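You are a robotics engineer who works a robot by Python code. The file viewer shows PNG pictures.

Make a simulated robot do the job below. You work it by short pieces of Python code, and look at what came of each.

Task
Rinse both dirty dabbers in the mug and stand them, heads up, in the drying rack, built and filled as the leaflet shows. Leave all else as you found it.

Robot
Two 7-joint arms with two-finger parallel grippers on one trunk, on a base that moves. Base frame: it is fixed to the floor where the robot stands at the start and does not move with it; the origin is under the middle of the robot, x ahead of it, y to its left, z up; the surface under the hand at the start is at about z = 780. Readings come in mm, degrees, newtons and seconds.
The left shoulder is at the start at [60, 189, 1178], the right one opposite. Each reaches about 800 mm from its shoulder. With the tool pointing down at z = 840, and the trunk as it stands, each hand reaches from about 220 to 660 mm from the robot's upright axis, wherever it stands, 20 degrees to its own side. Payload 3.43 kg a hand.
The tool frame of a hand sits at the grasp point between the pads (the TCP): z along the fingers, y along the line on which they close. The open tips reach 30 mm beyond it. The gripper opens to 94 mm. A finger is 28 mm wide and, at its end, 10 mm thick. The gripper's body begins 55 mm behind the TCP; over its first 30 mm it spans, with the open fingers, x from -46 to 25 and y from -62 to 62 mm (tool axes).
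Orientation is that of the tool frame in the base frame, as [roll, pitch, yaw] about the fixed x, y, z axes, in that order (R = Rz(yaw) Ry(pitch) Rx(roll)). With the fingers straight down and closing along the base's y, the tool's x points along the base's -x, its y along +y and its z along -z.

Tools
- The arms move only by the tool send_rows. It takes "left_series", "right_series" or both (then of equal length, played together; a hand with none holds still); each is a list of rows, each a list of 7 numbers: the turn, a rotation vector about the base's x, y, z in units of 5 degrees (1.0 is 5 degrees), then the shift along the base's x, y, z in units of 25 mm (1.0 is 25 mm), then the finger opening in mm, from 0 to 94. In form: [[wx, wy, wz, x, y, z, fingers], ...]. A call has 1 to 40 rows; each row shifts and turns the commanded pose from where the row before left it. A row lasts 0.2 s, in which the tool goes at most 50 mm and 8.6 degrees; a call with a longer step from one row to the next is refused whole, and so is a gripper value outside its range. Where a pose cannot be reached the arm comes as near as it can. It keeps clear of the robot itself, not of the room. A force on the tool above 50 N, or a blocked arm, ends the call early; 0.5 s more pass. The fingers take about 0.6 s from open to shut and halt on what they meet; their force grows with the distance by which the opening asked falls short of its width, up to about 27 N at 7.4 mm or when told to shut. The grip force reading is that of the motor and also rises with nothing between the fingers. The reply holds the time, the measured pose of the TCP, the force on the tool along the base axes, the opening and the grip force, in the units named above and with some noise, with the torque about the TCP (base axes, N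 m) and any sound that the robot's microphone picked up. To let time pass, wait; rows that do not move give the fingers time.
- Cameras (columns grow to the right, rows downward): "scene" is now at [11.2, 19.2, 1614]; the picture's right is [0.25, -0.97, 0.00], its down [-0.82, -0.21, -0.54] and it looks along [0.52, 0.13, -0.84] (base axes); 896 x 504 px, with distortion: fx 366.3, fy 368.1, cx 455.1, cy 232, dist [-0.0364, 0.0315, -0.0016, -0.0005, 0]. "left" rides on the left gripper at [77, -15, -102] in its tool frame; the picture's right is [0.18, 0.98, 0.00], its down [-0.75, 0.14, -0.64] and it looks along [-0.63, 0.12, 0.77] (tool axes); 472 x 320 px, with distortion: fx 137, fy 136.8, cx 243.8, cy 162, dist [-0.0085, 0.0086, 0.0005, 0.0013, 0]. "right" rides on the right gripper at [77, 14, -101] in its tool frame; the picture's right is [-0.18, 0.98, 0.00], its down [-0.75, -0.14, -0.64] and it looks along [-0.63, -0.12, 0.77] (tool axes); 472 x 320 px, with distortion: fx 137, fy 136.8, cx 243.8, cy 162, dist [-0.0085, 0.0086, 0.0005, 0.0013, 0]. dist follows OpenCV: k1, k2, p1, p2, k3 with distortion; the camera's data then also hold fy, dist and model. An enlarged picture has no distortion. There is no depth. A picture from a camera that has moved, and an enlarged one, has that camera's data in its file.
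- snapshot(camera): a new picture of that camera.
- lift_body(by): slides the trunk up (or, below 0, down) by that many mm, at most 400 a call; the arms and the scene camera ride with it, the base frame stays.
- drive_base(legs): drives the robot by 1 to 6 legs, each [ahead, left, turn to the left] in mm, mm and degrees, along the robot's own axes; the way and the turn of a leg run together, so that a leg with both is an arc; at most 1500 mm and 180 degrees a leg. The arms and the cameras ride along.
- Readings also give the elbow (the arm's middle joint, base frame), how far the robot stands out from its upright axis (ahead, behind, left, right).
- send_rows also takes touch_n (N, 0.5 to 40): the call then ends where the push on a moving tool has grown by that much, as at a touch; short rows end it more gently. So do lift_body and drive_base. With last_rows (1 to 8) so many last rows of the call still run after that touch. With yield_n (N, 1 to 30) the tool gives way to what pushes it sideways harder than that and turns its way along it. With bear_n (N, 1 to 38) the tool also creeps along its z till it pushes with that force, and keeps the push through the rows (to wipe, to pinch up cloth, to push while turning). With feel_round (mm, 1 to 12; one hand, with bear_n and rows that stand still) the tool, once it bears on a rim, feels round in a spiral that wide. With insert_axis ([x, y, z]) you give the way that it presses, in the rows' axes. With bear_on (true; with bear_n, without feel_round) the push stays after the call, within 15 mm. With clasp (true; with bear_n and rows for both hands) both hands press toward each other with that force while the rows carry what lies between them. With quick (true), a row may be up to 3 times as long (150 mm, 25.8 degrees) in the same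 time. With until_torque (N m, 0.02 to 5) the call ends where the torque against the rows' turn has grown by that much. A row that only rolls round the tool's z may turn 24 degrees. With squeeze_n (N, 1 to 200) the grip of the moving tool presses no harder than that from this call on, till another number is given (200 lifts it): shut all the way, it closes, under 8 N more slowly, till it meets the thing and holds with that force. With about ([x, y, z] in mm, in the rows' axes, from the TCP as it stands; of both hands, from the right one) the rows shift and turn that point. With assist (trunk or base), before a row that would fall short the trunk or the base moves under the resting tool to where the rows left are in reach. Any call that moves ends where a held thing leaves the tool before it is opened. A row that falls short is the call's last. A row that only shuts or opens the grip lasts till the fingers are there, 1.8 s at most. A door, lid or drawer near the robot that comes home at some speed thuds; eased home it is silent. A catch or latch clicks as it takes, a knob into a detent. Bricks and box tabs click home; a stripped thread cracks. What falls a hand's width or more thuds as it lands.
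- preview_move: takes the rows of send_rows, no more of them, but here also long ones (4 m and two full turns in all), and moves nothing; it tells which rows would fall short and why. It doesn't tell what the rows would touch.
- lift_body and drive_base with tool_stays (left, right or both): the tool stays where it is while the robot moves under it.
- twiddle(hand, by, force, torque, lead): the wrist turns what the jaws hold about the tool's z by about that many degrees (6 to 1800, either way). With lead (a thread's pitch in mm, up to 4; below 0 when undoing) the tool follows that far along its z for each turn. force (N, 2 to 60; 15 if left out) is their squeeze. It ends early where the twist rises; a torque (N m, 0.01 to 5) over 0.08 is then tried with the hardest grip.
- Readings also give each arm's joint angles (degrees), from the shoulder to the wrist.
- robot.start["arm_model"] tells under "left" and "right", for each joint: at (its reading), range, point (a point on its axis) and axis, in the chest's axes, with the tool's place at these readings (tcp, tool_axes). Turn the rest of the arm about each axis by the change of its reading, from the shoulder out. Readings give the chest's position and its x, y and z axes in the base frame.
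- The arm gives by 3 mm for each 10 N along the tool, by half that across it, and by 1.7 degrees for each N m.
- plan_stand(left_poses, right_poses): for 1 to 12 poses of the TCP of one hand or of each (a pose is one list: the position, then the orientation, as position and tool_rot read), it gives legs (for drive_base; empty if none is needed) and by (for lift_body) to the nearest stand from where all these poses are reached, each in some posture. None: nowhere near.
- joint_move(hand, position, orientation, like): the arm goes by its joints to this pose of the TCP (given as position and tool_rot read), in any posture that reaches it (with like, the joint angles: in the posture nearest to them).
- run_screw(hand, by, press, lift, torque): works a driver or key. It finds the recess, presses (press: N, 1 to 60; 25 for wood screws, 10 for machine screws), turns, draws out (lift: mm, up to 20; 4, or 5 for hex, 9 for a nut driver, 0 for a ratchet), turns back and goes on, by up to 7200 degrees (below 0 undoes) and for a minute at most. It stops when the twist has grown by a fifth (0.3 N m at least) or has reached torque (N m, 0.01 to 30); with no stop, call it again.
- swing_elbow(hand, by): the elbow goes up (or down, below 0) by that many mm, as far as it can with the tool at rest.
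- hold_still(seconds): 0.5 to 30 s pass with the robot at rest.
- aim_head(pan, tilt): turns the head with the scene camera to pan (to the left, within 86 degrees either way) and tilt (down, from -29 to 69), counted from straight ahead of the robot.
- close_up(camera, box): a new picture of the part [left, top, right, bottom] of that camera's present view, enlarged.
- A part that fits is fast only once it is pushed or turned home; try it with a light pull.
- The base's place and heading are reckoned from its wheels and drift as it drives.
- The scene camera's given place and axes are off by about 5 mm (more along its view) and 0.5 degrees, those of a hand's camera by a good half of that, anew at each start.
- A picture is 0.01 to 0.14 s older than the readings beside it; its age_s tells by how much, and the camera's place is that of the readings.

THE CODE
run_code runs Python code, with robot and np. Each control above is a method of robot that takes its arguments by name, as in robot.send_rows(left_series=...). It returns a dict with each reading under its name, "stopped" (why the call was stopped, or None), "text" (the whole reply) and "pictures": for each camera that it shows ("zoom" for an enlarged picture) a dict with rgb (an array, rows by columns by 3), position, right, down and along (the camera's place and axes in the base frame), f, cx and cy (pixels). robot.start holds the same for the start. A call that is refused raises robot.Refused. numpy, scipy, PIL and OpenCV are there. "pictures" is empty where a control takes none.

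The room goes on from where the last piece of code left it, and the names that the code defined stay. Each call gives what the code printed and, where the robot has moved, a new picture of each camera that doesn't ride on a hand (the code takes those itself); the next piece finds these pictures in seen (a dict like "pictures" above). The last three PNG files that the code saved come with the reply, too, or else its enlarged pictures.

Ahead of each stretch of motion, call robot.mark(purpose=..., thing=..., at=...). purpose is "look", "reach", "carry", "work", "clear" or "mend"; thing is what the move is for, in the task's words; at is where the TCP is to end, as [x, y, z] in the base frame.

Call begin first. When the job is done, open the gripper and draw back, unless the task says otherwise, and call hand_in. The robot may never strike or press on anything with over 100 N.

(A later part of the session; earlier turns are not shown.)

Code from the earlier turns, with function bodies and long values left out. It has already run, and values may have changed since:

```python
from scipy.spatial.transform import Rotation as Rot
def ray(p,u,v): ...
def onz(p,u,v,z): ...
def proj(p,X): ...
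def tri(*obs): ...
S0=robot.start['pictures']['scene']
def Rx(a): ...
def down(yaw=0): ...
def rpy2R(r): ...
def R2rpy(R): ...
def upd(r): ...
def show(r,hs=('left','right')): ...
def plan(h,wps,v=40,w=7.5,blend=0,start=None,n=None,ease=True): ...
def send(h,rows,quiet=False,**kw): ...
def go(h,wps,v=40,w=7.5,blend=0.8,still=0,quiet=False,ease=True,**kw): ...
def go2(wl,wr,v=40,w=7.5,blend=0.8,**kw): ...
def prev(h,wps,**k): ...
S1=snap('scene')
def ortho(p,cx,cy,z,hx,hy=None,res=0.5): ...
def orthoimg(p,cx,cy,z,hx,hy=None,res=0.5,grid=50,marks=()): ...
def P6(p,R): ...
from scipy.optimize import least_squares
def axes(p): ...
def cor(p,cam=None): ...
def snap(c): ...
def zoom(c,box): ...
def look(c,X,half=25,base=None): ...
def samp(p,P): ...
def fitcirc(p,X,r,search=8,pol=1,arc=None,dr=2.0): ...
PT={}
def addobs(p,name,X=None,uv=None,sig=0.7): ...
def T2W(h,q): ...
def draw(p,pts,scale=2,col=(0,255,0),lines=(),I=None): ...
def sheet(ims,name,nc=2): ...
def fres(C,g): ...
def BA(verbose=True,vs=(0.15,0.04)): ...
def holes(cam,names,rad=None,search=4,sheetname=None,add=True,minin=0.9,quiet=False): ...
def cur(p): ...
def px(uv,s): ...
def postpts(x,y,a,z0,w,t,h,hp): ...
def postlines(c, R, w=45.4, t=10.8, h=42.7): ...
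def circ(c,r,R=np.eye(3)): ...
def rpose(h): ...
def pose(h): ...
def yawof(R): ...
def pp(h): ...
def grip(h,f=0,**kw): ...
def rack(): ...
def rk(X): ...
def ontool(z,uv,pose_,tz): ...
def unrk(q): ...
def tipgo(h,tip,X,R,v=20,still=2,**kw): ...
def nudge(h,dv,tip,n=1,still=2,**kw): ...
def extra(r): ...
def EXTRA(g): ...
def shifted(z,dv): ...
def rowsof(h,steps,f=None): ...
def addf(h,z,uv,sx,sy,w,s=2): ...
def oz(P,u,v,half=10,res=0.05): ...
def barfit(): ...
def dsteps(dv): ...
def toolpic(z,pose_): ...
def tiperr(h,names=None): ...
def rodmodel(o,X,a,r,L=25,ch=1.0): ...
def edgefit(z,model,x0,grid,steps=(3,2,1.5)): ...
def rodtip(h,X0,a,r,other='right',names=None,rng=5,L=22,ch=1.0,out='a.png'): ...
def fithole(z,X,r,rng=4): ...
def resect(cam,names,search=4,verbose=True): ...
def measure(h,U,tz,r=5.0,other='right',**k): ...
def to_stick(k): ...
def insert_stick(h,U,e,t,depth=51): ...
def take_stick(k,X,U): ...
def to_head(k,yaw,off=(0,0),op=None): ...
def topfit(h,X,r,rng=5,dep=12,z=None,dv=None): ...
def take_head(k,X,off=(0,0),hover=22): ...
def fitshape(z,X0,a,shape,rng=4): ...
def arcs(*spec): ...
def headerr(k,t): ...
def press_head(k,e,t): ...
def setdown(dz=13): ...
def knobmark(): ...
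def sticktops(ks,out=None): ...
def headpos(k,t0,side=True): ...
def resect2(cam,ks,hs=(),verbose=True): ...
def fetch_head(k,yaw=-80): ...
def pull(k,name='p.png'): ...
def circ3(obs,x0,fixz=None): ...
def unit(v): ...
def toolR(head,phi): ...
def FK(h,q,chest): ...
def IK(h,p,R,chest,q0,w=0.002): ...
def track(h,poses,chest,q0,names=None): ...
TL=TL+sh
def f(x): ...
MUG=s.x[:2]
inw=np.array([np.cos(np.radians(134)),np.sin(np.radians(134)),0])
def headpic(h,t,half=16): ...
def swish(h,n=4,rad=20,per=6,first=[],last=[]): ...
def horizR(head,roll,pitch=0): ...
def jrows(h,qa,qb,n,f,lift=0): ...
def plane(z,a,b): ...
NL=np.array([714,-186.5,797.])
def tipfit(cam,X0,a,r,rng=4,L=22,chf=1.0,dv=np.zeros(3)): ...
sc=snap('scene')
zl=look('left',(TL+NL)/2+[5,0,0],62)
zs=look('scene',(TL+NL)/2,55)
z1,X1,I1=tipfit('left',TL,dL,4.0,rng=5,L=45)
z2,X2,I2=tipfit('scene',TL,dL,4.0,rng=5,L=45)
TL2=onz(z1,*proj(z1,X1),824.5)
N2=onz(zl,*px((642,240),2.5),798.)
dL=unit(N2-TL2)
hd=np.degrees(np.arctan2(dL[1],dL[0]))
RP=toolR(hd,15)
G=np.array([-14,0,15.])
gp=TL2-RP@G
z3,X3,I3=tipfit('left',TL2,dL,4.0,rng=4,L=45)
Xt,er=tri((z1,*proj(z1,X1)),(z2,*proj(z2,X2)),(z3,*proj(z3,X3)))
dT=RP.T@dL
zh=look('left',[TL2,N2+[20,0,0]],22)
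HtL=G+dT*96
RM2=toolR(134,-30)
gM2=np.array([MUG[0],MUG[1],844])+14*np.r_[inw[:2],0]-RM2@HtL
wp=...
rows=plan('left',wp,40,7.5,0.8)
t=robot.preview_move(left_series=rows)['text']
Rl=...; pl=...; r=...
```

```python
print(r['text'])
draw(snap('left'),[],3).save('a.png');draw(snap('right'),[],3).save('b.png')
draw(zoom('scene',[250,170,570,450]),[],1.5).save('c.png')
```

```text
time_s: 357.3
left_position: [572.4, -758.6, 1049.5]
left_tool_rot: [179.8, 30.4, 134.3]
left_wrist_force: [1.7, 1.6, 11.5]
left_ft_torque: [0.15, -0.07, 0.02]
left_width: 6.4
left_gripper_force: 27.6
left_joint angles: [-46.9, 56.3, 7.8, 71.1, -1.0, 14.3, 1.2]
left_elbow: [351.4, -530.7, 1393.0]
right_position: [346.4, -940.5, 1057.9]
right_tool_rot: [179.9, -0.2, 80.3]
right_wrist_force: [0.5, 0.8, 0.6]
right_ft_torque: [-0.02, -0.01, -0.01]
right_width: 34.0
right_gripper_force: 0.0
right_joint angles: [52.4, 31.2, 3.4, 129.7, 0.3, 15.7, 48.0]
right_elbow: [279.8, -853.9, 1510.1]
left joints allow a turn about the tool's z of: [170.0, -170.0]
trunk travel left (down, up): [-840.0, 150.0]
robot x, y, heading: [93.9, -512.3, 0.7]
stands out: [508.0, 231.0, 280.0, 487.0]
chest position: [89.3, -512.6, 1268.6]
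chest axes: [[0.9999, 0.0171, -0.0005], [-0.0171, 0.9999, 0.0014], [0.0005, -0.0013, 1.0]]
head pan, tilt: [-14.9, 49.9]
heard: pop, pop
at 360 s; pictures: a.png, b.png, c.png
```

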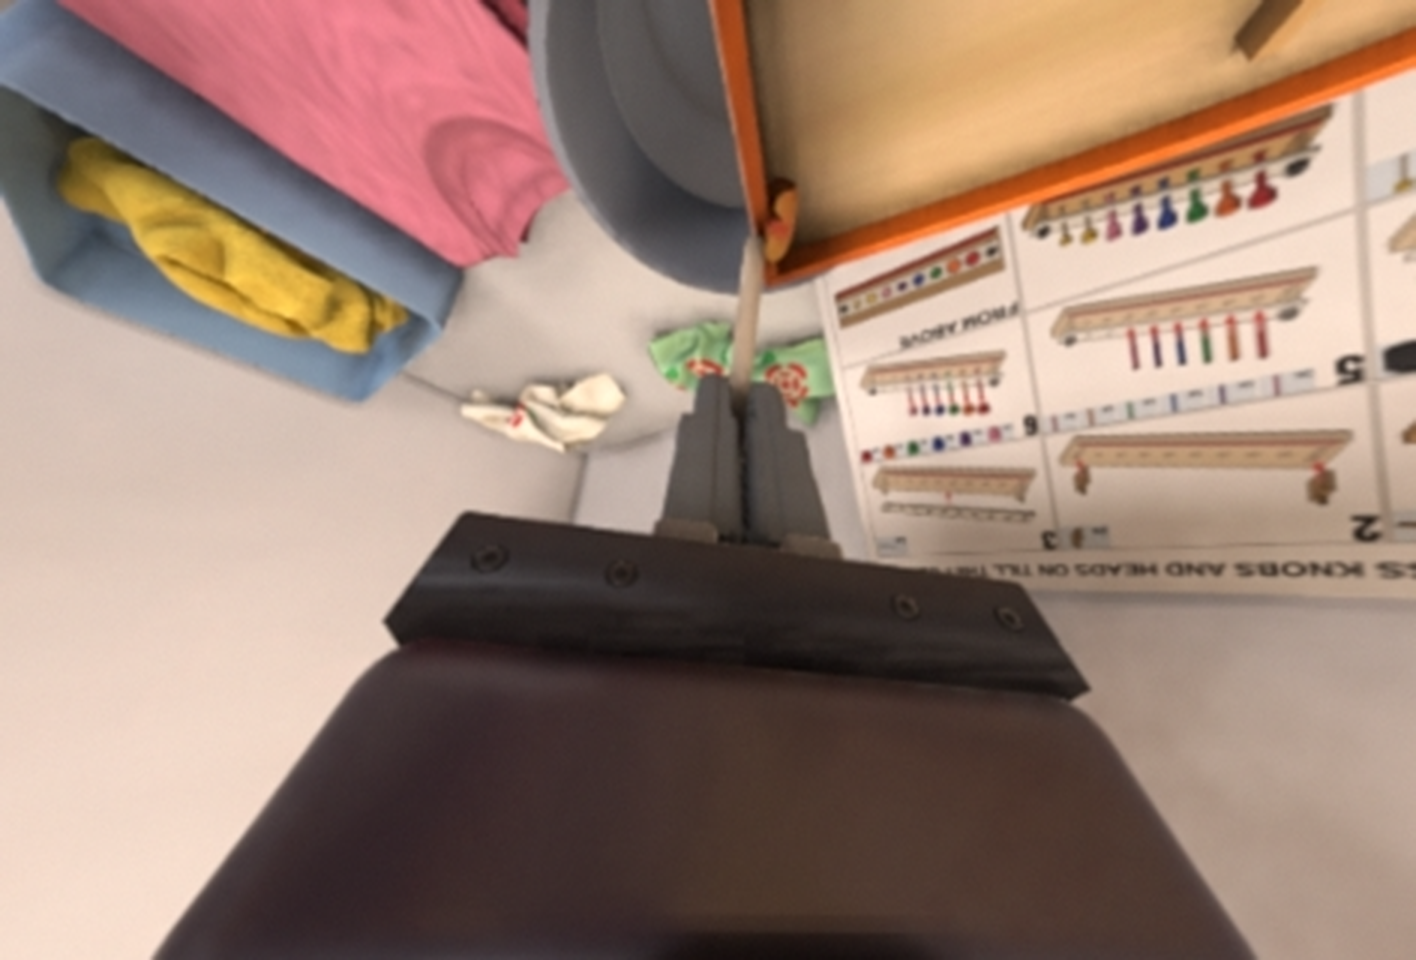

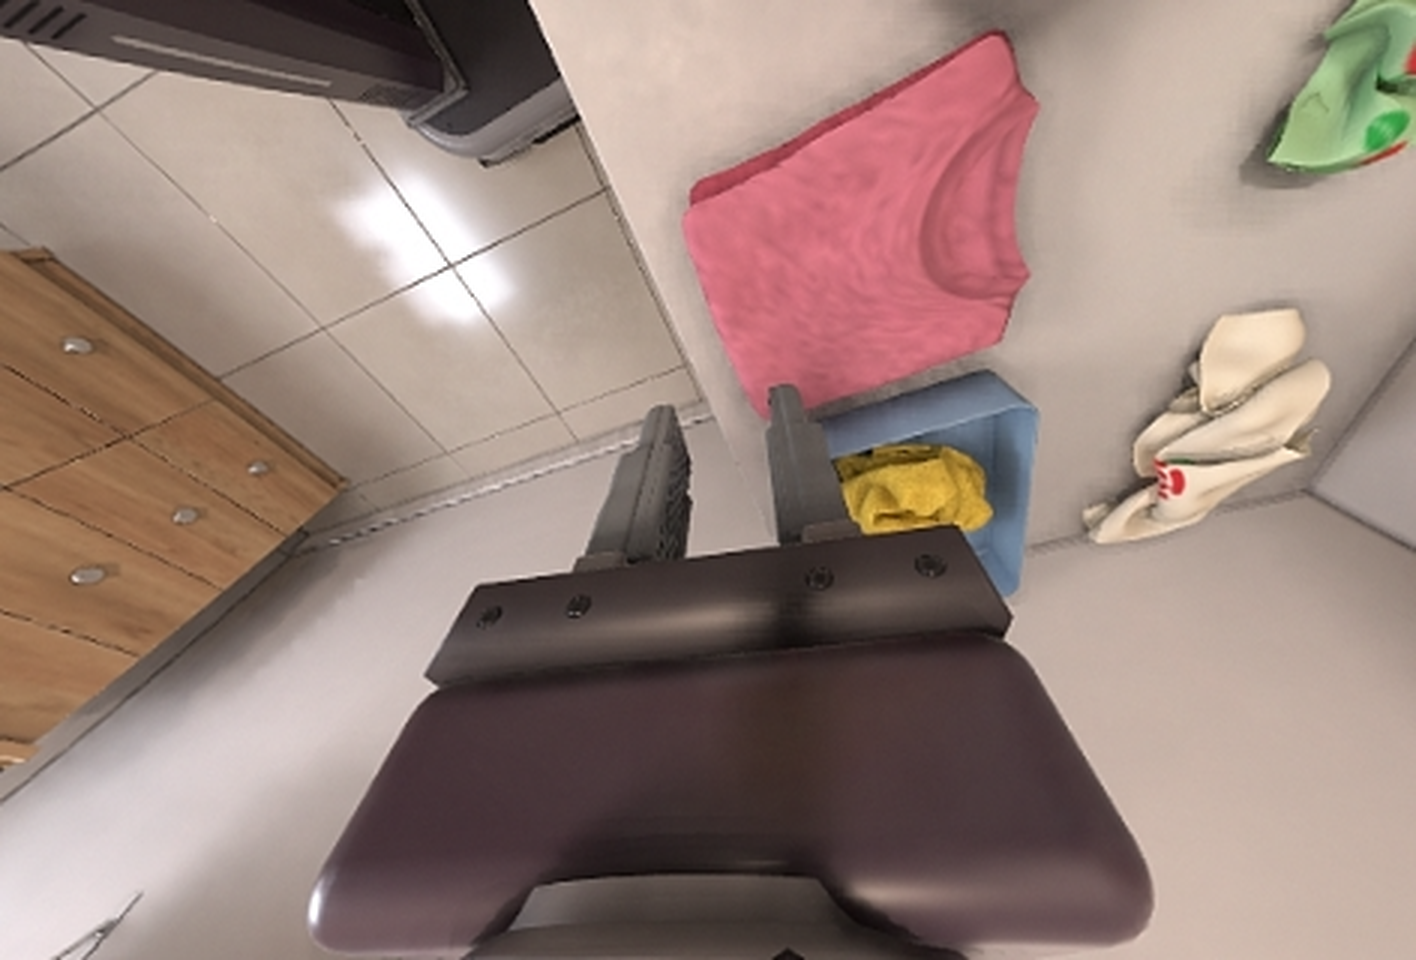

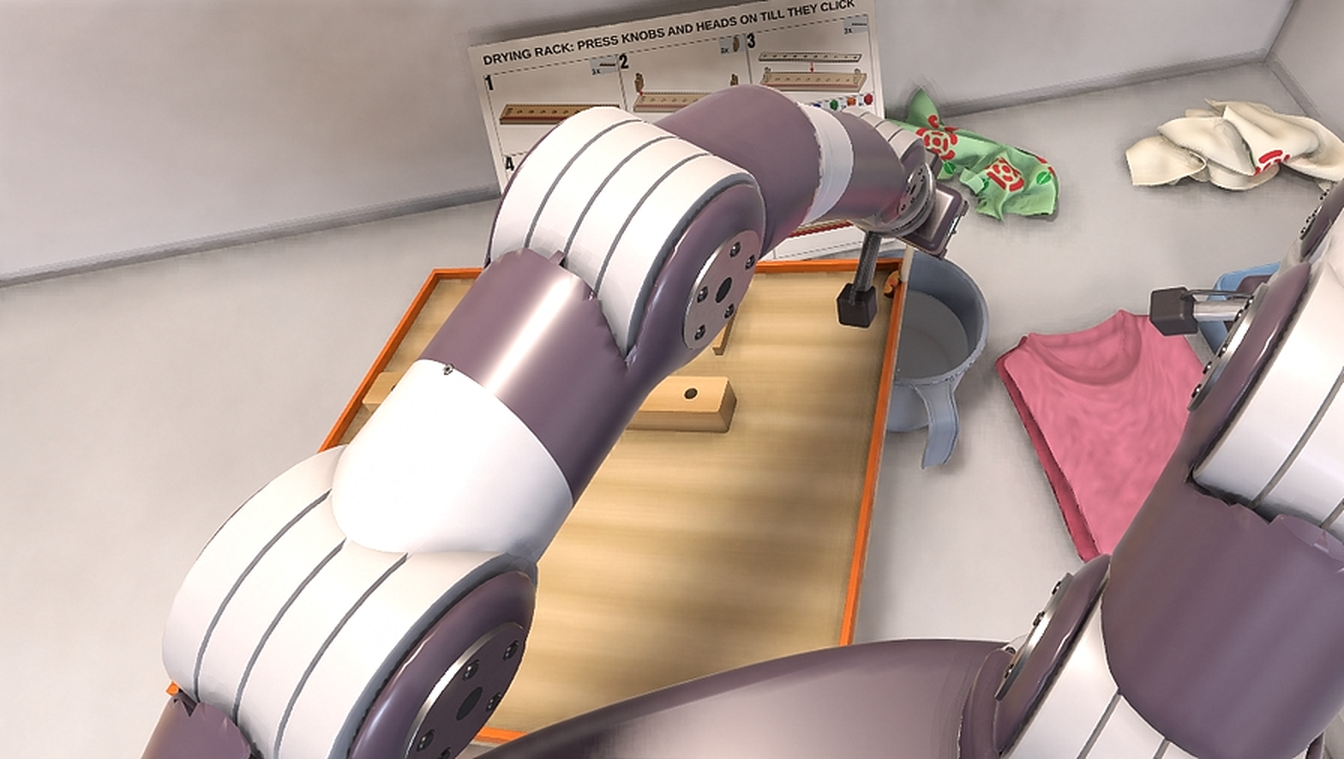

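```python
zA=zoom('left',[215,45,294,98.5]);zB=zoom('scene',[425,230,575,314])
draw(zA,[],2.5).save('a.png');draw(zB,[],1.5).save('b.png')
BEFORE=sc;draw(sc,[],2).save('c.png')
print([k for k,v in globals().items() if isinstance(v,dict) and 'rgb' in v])
```

```text
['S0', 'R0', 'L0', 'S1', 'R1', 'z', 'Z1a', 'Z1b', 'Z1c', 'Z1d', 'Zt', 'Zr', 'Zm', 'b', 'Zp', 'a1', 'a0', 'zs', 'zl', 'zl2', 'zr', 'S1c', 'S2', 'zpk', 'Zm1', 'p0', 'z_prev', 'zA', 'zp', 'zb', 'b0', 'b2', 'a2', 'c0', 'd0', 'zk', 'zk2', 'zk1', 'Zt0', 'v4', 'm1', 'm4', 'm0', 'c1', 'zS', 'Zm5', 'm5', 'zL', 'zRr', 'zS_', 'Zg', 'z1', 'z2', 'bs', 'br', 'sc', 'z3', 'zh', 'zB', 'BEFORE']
at 360 s; pictures: a.png, b.png, c.png
```

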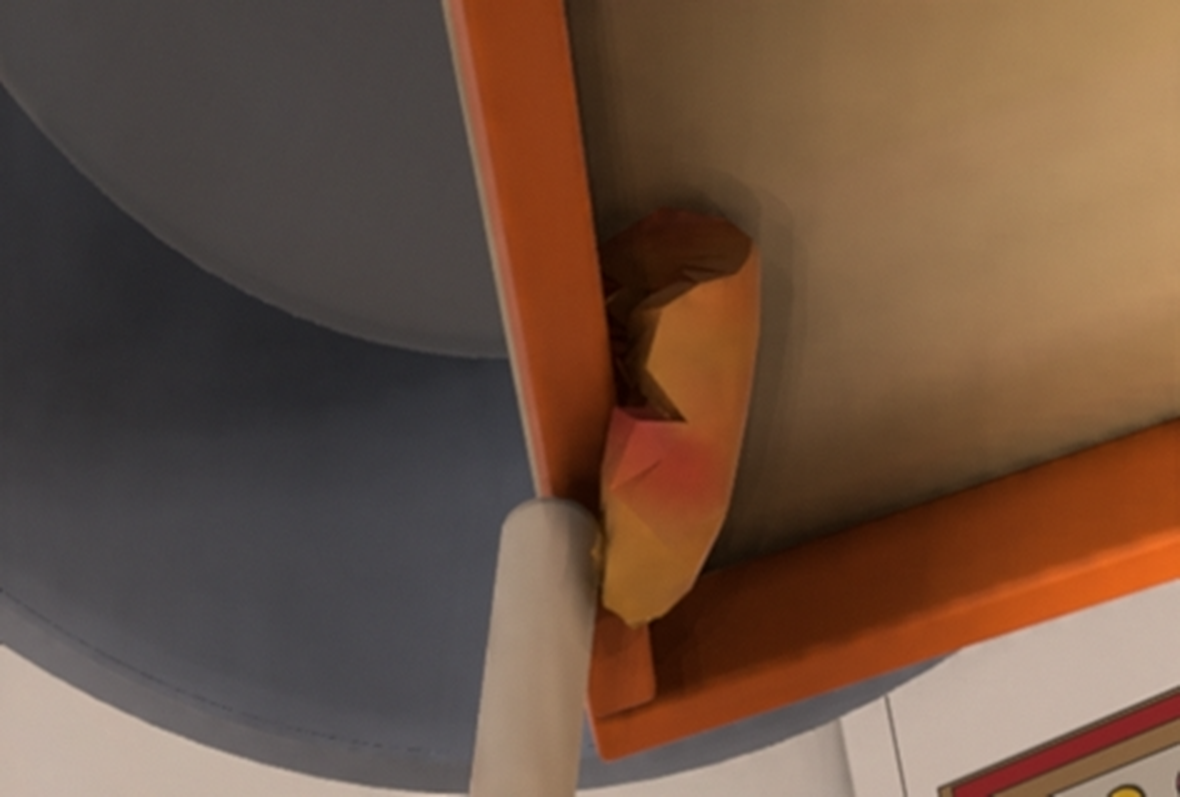

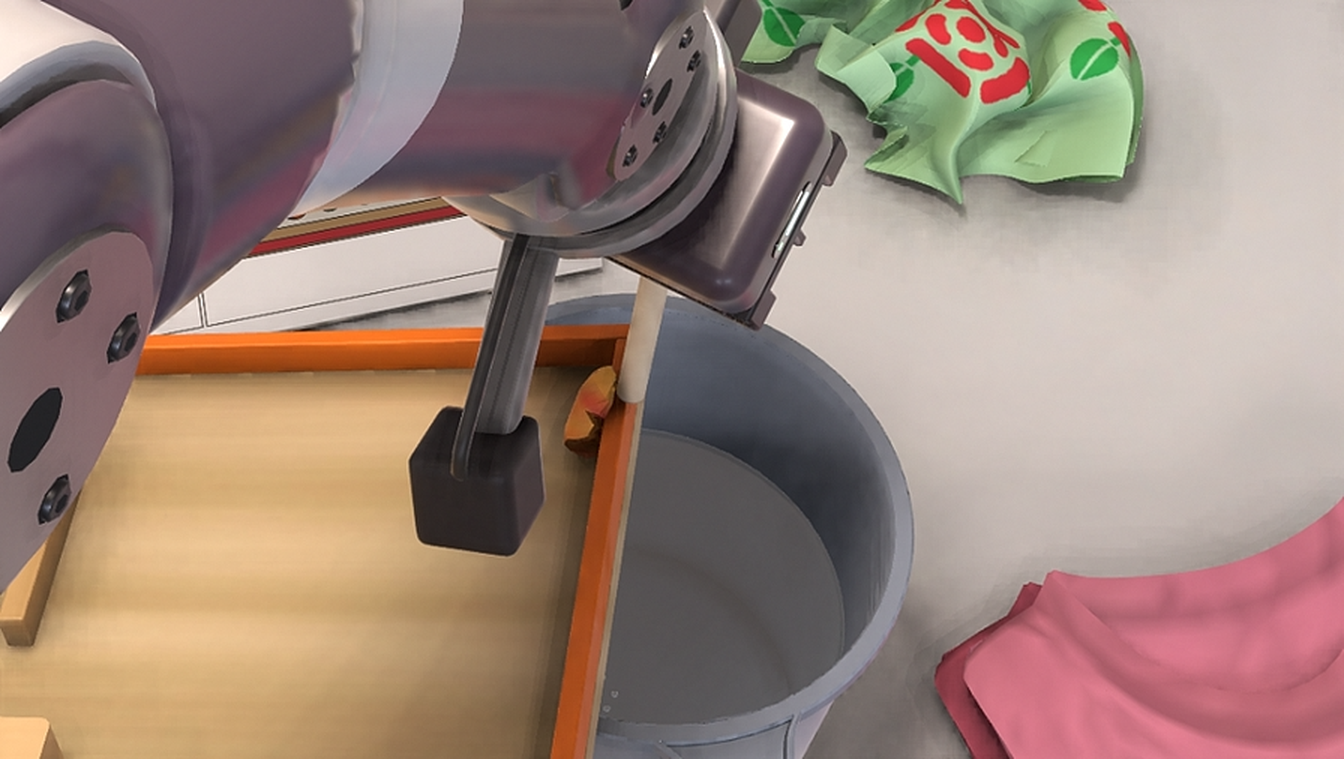

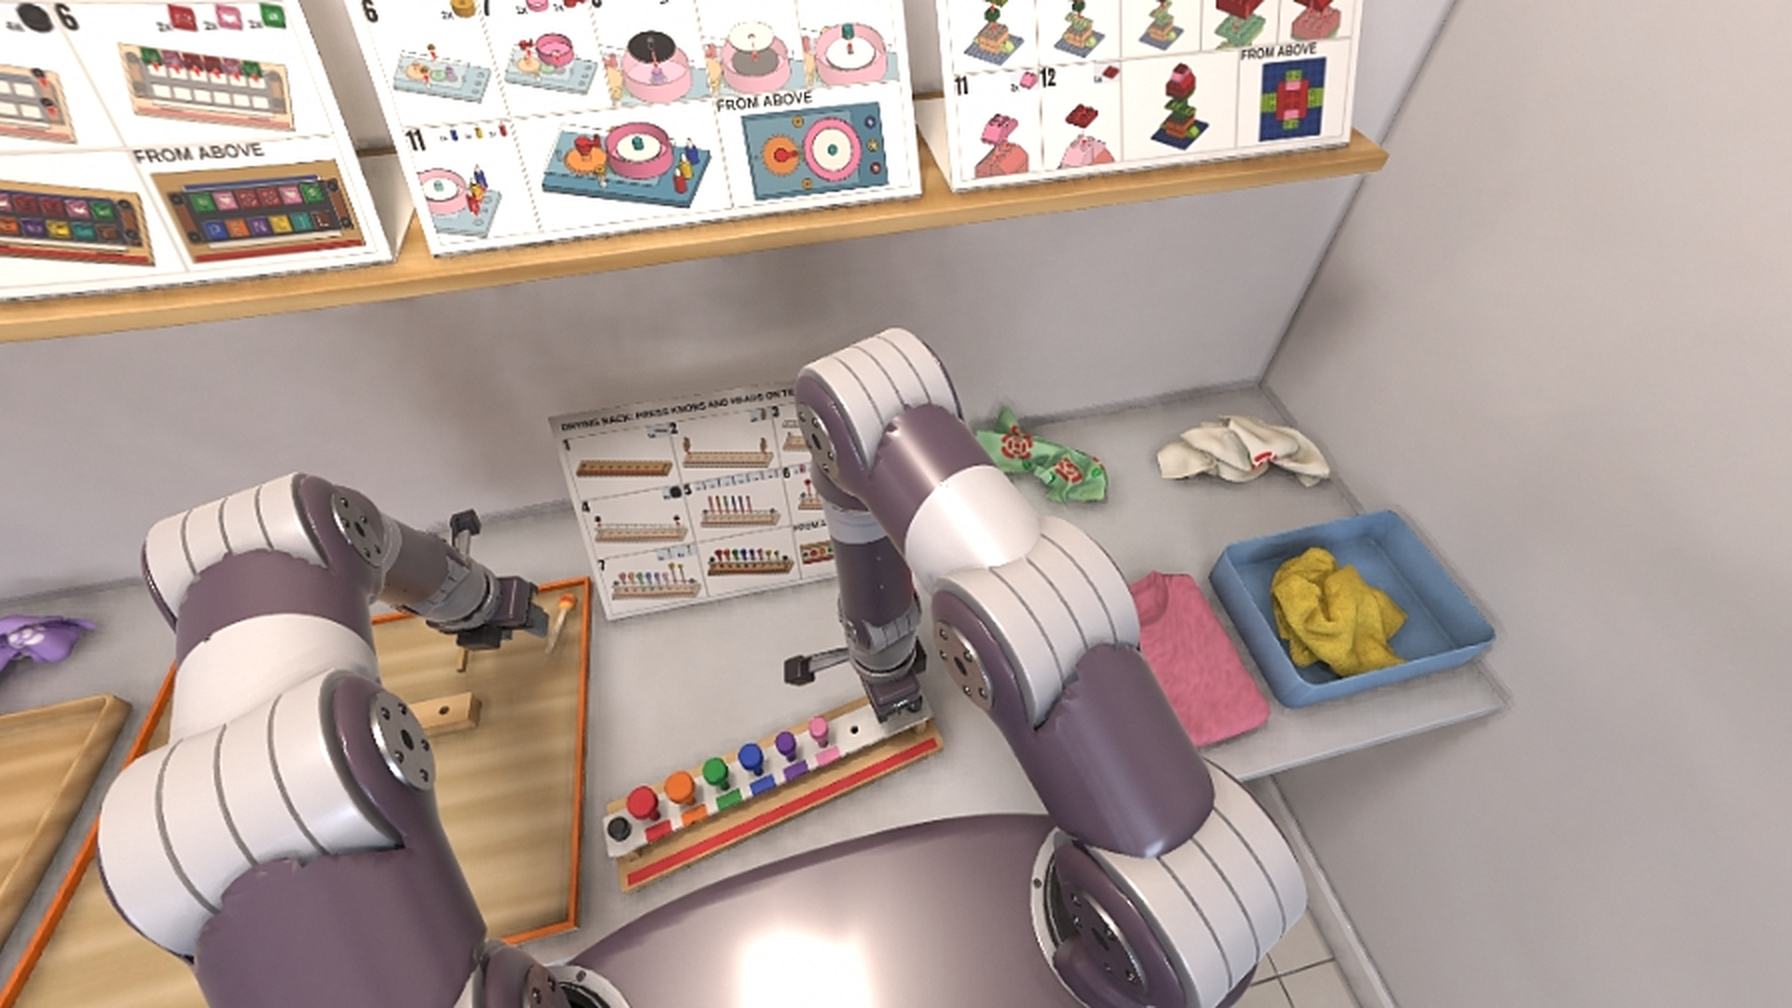

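```python
draw(S0,[],2).save('a.png');draw(S1,[],2).save('b.png');NOW=snap('scene');draw(NOW,[],2).save('c.png')
print(S0['position'],S1['position'],NOW['position'])
```

```text
[  11.2   19.2 1614. ] [  18.4  -21.3 1624. ] [ 106.4 -536.  1717.1]
at 360 s; pictures: a.png, b.png, c.png
```

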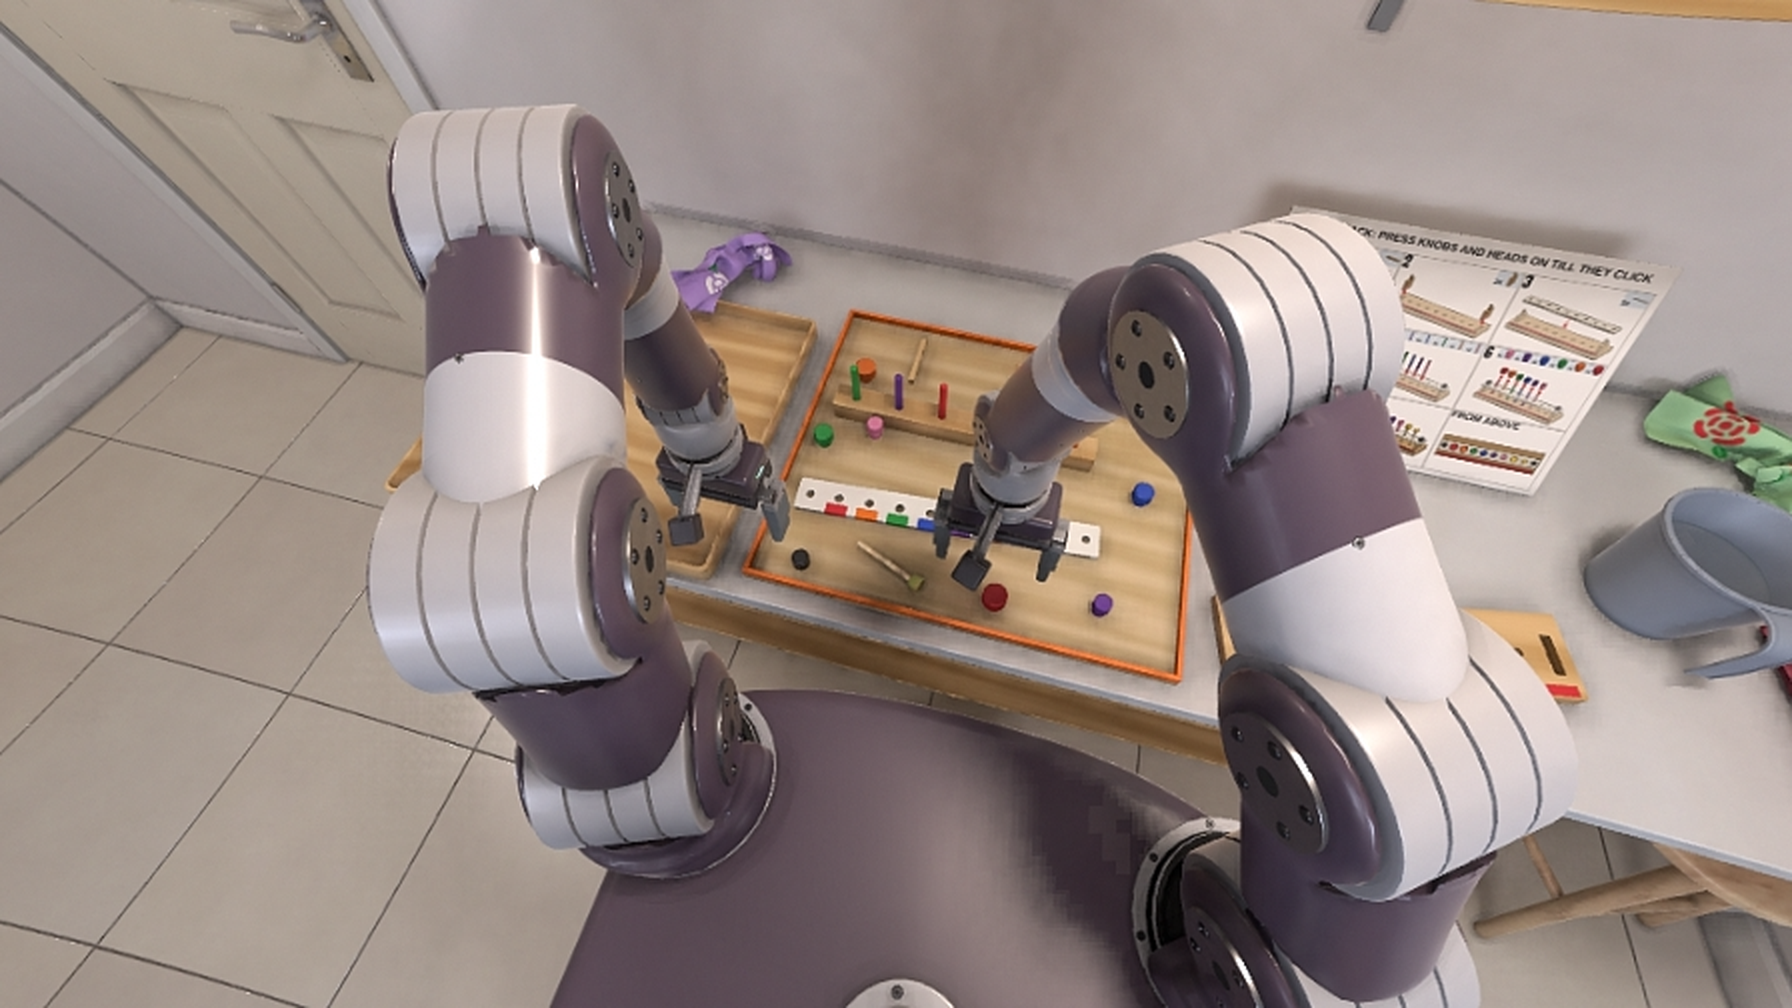

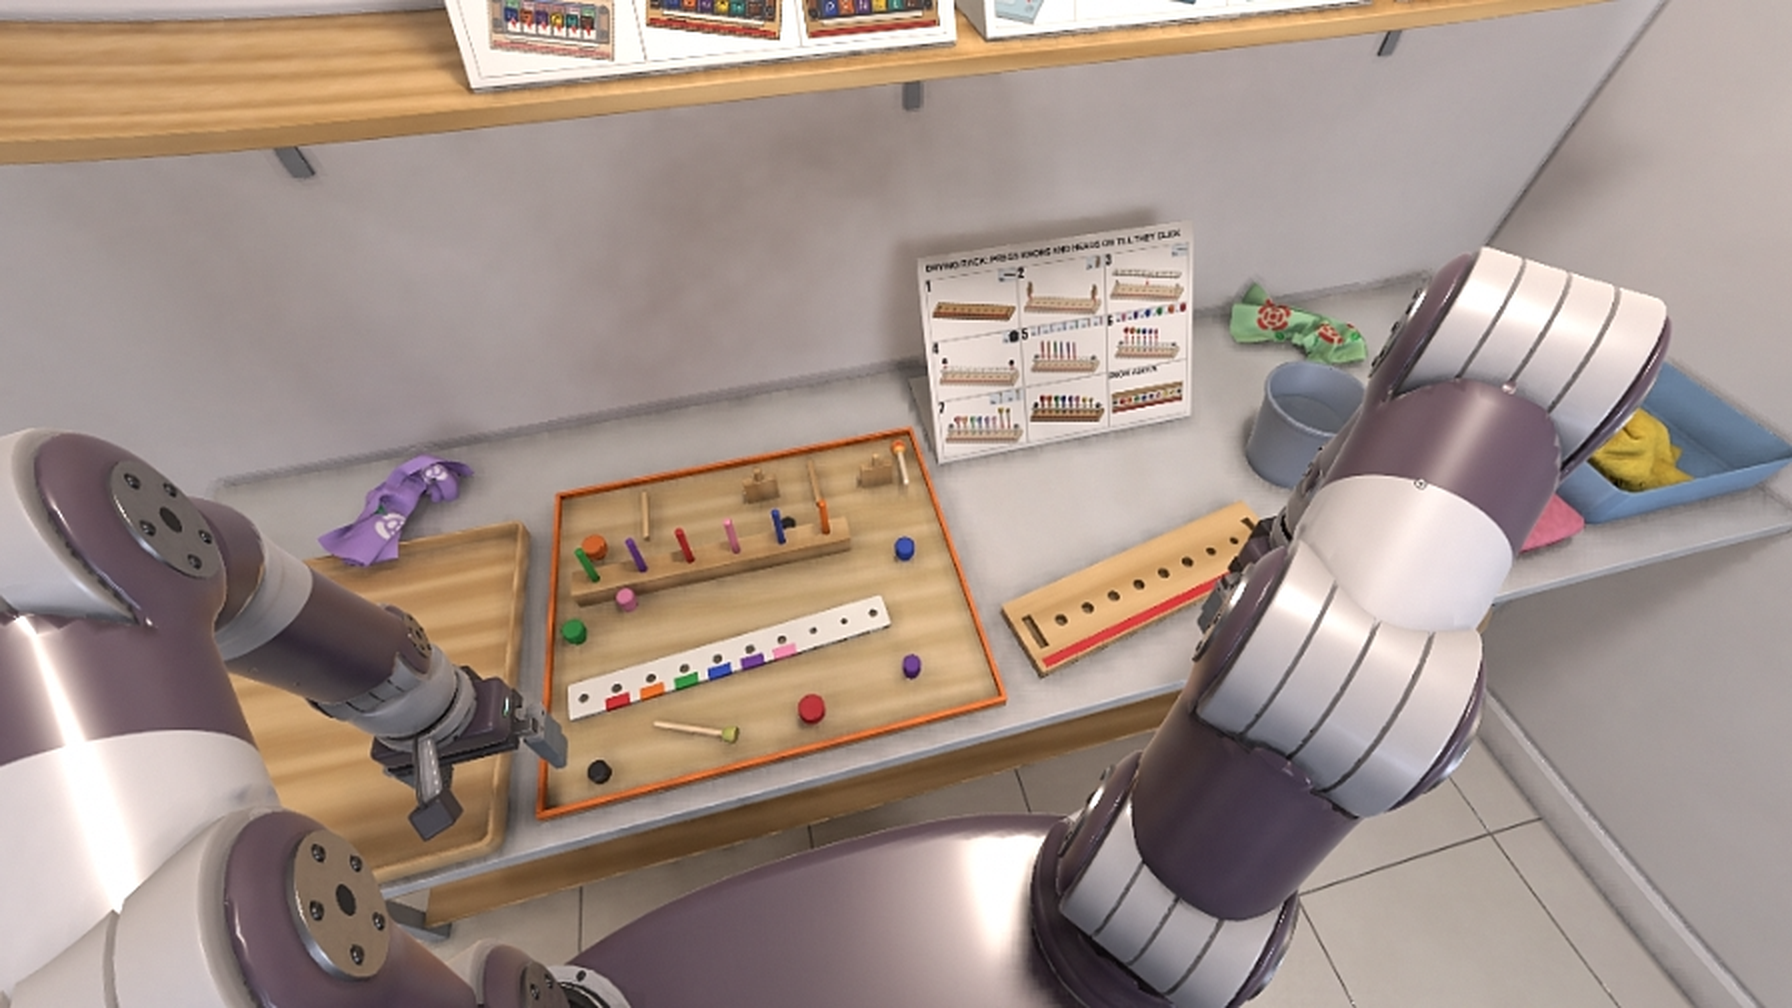

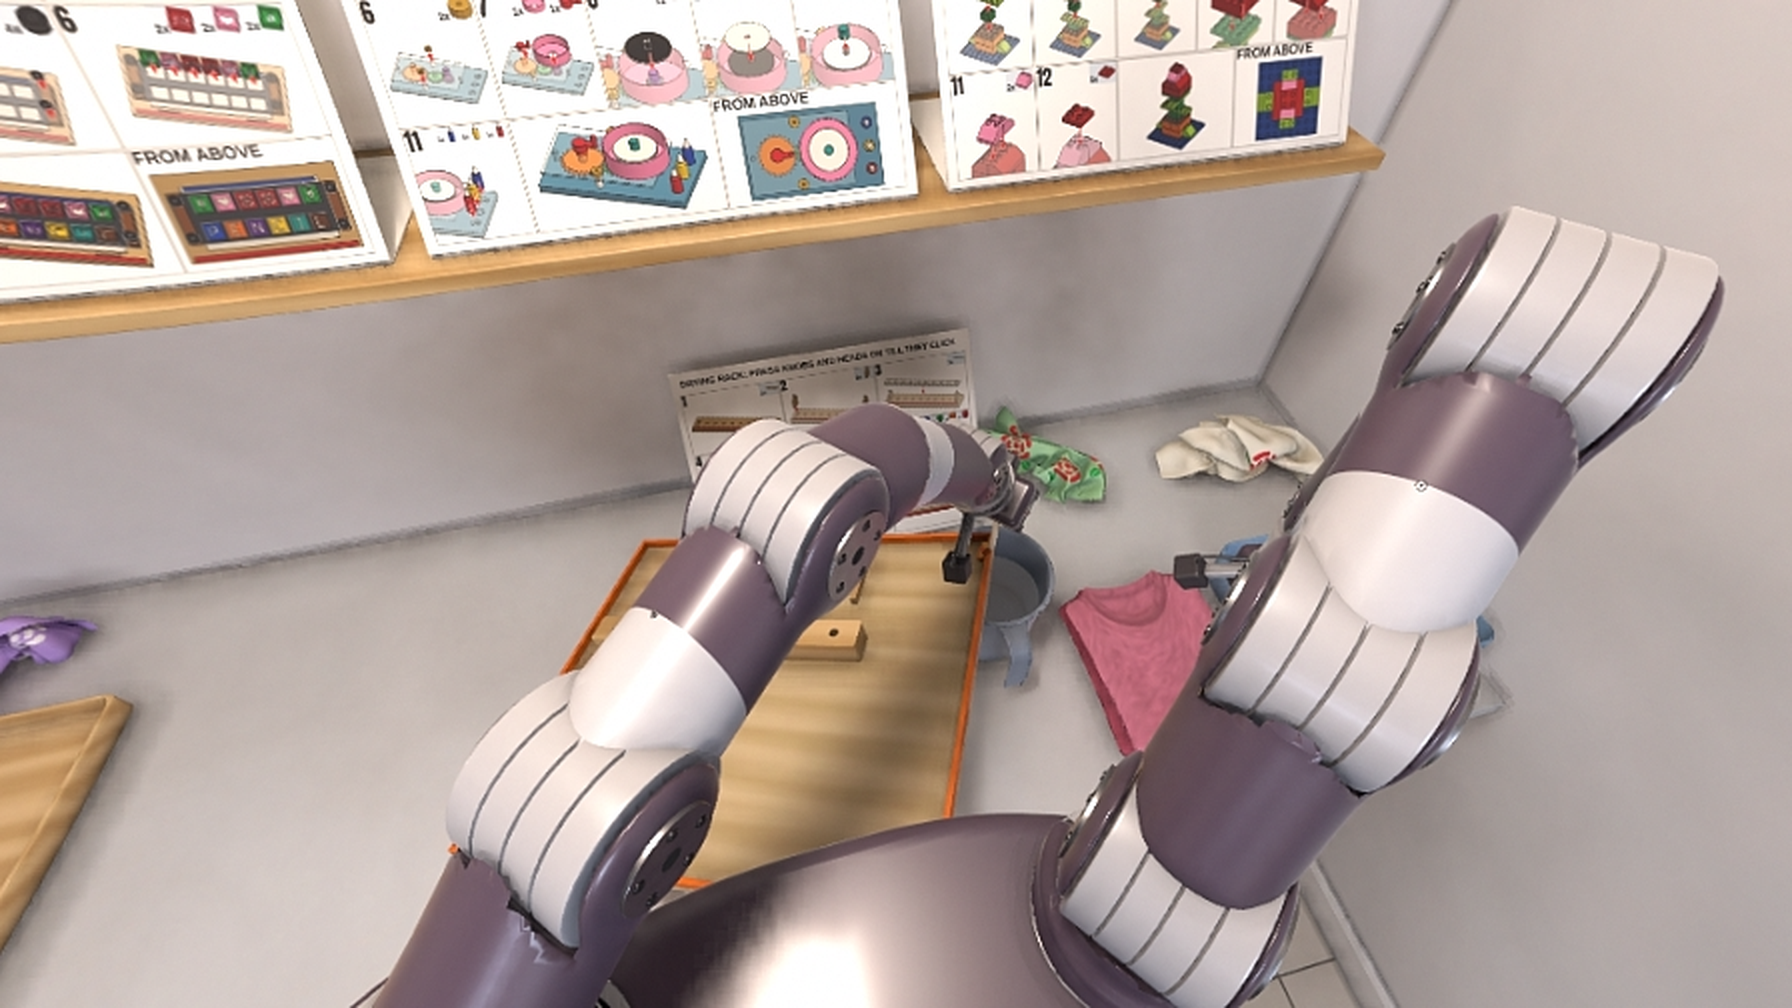

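```python
C1=np.array([onz(S1,*px(u,2),798) for u in [(912,428),(555,493),(536,820),(1007,702)]]);print('S1 corners BR BL FL FR',C1)
print([np.linalg.norm(C1[i]-C1[(i+1)%4]) for i in range(4)])
C3=np.array([onz(BEFORE,*px(u,2),798) for u in [(590,576),(578,929)]]);print('before BR FR',C3)
# leaflet
print('leaflet S1 bottom',onz(S1,*px((937,463),2),781),onz(S1,*px((1192,415),2),781),'before',onz(BEFORE,*px((609,619),2),781))
print('table front edge',onz(NOW,*px((1245,779),2),780),onz(NOW,*px((352,1005),2),780),onz(S1,*px((1180,690),2),780))
print('back wall',onz(NOW,*px((690,480),2),780),onz(NOW,*px((100,585),2),780))
for i,bx in enumerate([[290,245,440,329],[200,390,380,491],[430,330,580,414]]):
    z=zoom('scene',bx);globals()['T%d'%i]=z;draw(z,[],1.3).save('abc'[i]+'.png')
```

```text
S1 corners BR BL FL FR [[ 758.9 -220.3  798. ]
 [ 768.5  307.3  798. ]
 [ 318.6  308.2  798. ]
 [ 313.  -215.5  798. ]]
[np.float64(527.6779863754502), np.float64(449.88312060099173), np.float64(523.6498095411315), np.float64(445.914601362749)]
before BR FR [[ 762.3 -218.6  798. ]
 [ 310.1 -219.5  798. ]]
leaflet S1 bottom [ 695.4 -242.3  781. ] [ 685.9 -664.8  781. ] before [ 694.8 -241.4  781. ]
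table front edge [  279.6 -1010.7   780. ] [302.6   4.9 780. ] [ 278.6 -426.   780. ]
back wall [ 925.9 -368.6  780. ] [927.6 472.  780. ]
at 360 s; pictures: a.png, b.png, c.png
```

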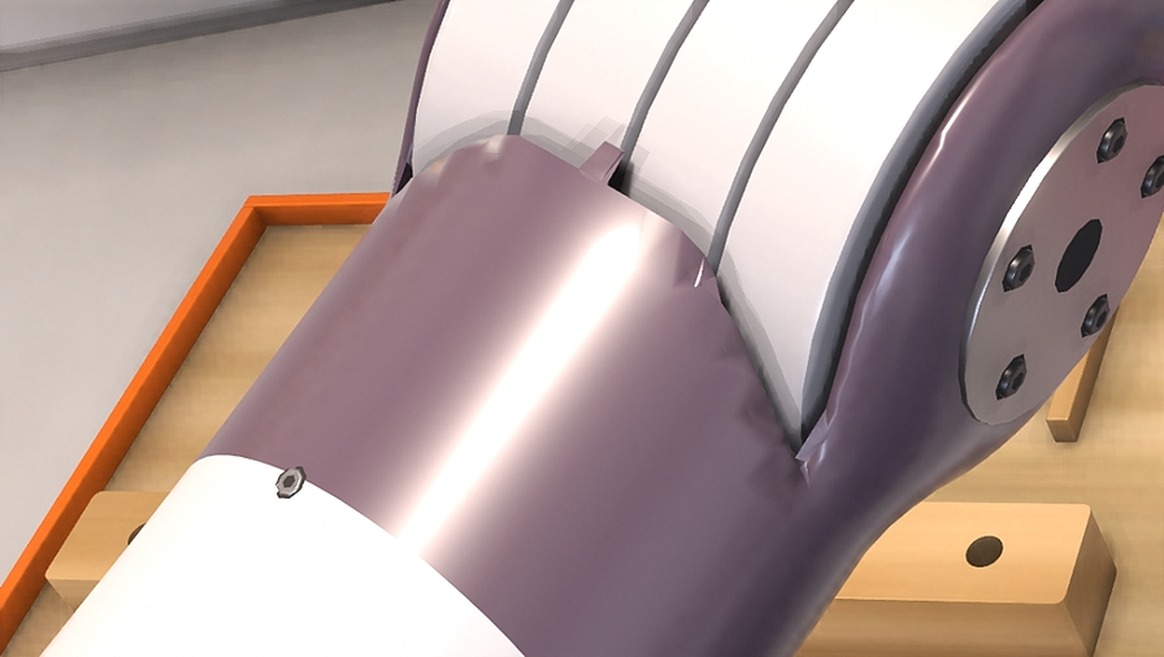

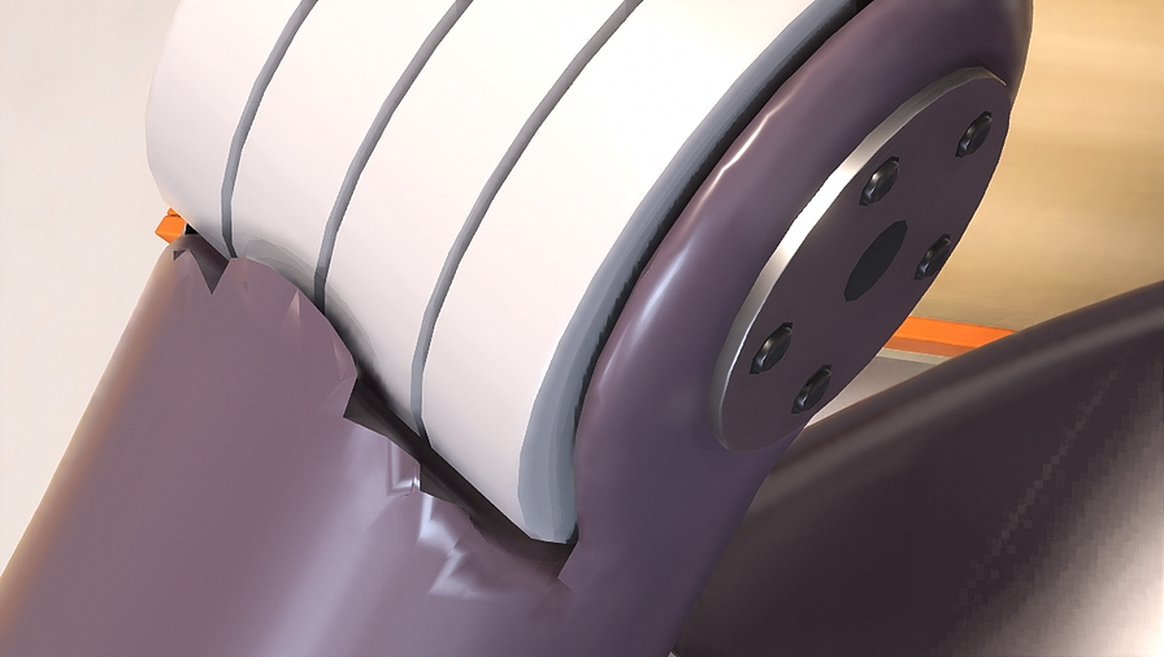

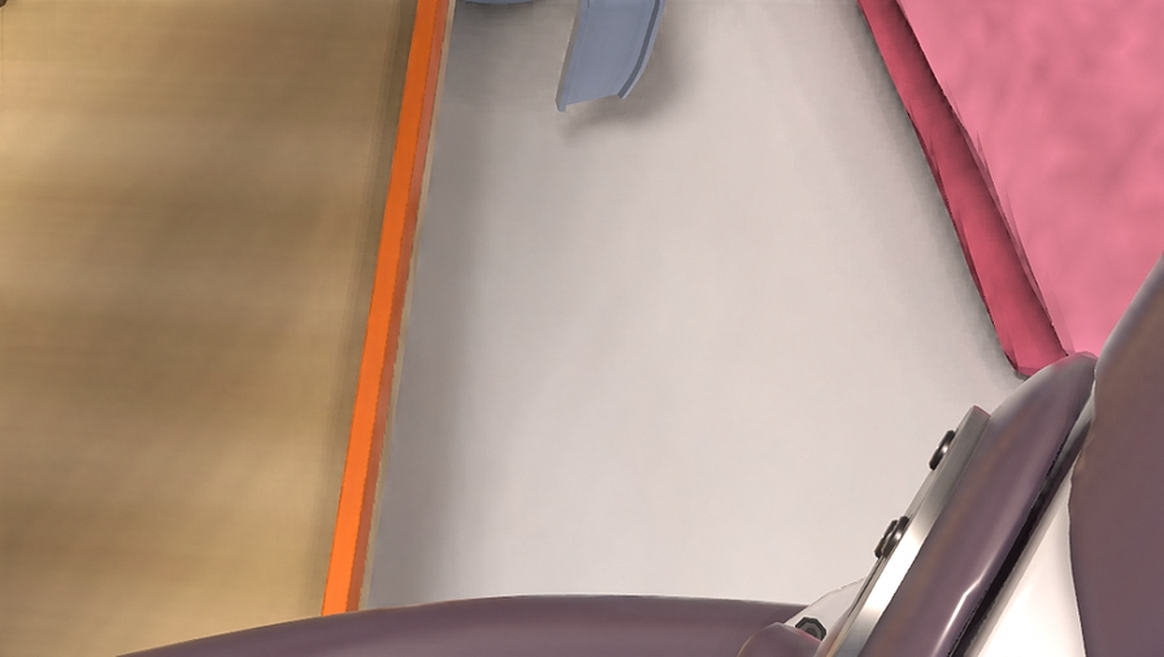

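```python
TW,TD=526,450
loc={'BR':np.array([0,0,0.]),'BL':np.array([0,TW,0.]),'FL':np.array([-TD,TW,0.]),'FR':np.array([-TD,0,0.])}
def fittray(pts,edges,x0):
    def f(x):
        R=Rot.from_euler('xyz',x[3:],degrees=True).as_matrix();r=[]
        for p,uv,n in pts:
            o,d=ray(p,*uv);v=x[:3]+R@loc[n]-o;r+=list(v-d*(v@d))
        for p,uv,a,b in edges:
            o,d=ray(p,*uv);A=x[:3]+R@loc[a];u=R@unit(loc[b]-loc[a]);r.append((A-o)@unit(np.cross(u,d)))
        return np.array(r)
    s=least_squares(f,x0);R=Rot.from_euler('xyz',s.x[3:],degrees=True).as_matrix()
    print('pose',s.x,'res',abs(s.fun).max(),{k:s.x[:3]+R@v for k,v in loc.items()});return s.x[:3],R
pts=[(T0,px((247,196),1.3),'BL'),(T1,px((155,230),1.3),'FL'),(zA,px((607,759),2.5),'BR')]
edges=[(T1,px((950,346),1.3),'FL','FR'),(T2,px((347,612),1.3),'BR','FR'),(T2,px((440,5),1.3),'BR','FR'),(zB,px((150,336),1.5),'BR','BL'),(zB,px((600,324),1.5),'BR','BL'),(zA,px((1170,583),2.5),'BR','BL'),(zA,px((458,5),2.5),'BR','FR'),(zB,px((626,480),1.5),'BR','FR')]
Pt,Rt=fittray(pts,edges,np.array([600,-750,940,-15,0,-15.]))
print('handle end',tri((zA,*px((552,520),2.5)),(zB,*px((631,394),1.5))))
pl,Rl=pose('left');He=tri((zA,*px((552,520),2.5)),(zB,*px((631,394),1.5)))[0];print(Rl.T@(He-pl),'was',G+dT*84,Rt.T@(He-Pt))
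print('foam',tri((zA,*px((690,215),2.5)),(zB,*px((580,452),1.5))),Rt.T@(tri((zA,*px((690,215),2.5)),(zB,*px((580,452),1.5)))[0]-Pt))
# tray underside height over the old rack place
n=Rt[:,2]
for k in ['U1','U2','U3','U4','U5','U6','U7','U8']:
    X=PT[k];print(k,X,'tray underside z',Pt[2]-(n[0]*(X[0]-Pt[0])+n[1]*(X[1]-Pt[1]))/n[2]-18)
print(PT.keys())
```

```text
pose [ 599.6 -771.7  949.6  -15.1    8.6  -25.2] res 2.6190531434953357 {'BR': array([ 599.6, -771.7,  949.6]), 'BL': array([ 796.8, -303.4,  813.8]), 'FL': array([ 394.1, -114.2,  881.2]), 'FR': array([ 196.9, -582.6, 1017. ])}
handle end (array([ 568.3, -756.3,  963.6]), [0.1, 0.1])
[48.3 -1.2 70.8] was [56.1  0.  61.2] [-36.6  -1.7   8.5]
foam (array([ 555.7, -737.9,  961.4]), [0.6, 0.6]) [-55.3  10.6   6.5]
U1 [ 392.8 -314.8  838.1] tray underside z 900.3183799847528
U2 [ 399.9 -354.   838.1] tray underside z 905.7019470624441
U3 [ 407.1 -393.4  838.1] tray underside z 911.0998557997441
U4 [ 414.3 -432.8  838.1] tray underside z 916.4836333991332
U5 [ 421.5 -472.1  838.1] tray underside z 921.8696928300985
U6 [ 428.6 -511.5  838.1] tray underside z 927.2666774576625
U7 [ 436.4 -549.3  838.1] tray underside z 932.2369147145829
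U8 [ 443.6 -588.8  838.1] tray underside z 937.6471113693115
dict_keys(['B1', 'B2', 'B3', 'B4', 'B5', 'B6', 'B7', 'B8', 'T0', 'T1', 'T2', 'T3', 'T4', 'T5', 'T6', 'T7', 'T8', 'T9', 'pegB', 'PL', 'PR', 'U0', 'U1', 'U2', 'U3', 'U4', 'U5', 'U6', 'U7', 'U8', 'U9', 'Sred', 'Sorange', 'Sgreen', 'Sblue', 'Spurple', 'Spink', 'Sknob'])
at 360 s; pictures: none, as the robot has not moved
```

```python
robot.mark(purpose='mend',thing='large dabber caught in the tray: take the load off the tray',at=[float(x) for x in pl+[0,0,12]])
r=send('left',rowsof('left',[([1.5,2,12],5),([0,0,0],3)]))
print(r.get('left_mean force'))
zA2=zoom('left',[215,45,294,98.5]);zB2=zoom('scene',[425,230,575,314])
draw(zA2,[],2.5).save('a.png');draw(zB2,[],1.5).save('b.png')
```

```text
t 361.5 stopped: None
  left [570.7, -755.6, 1052.6] [179.9, 29.4, 134.2] F [-0.2, 3.1, -2.6] T [0.36, 0.05, -0.02] w 6.4 g 27.0 J [-46.8, 55.4, 7.8, 71.6, -0.3, 15.8, 0.4]
  > left joints allow a turn about the tool's z of: [170.0, -170.0]
[-0.56, 3.31, -3.44]
at 363 s; pictures: scene, a.png, b.png
```

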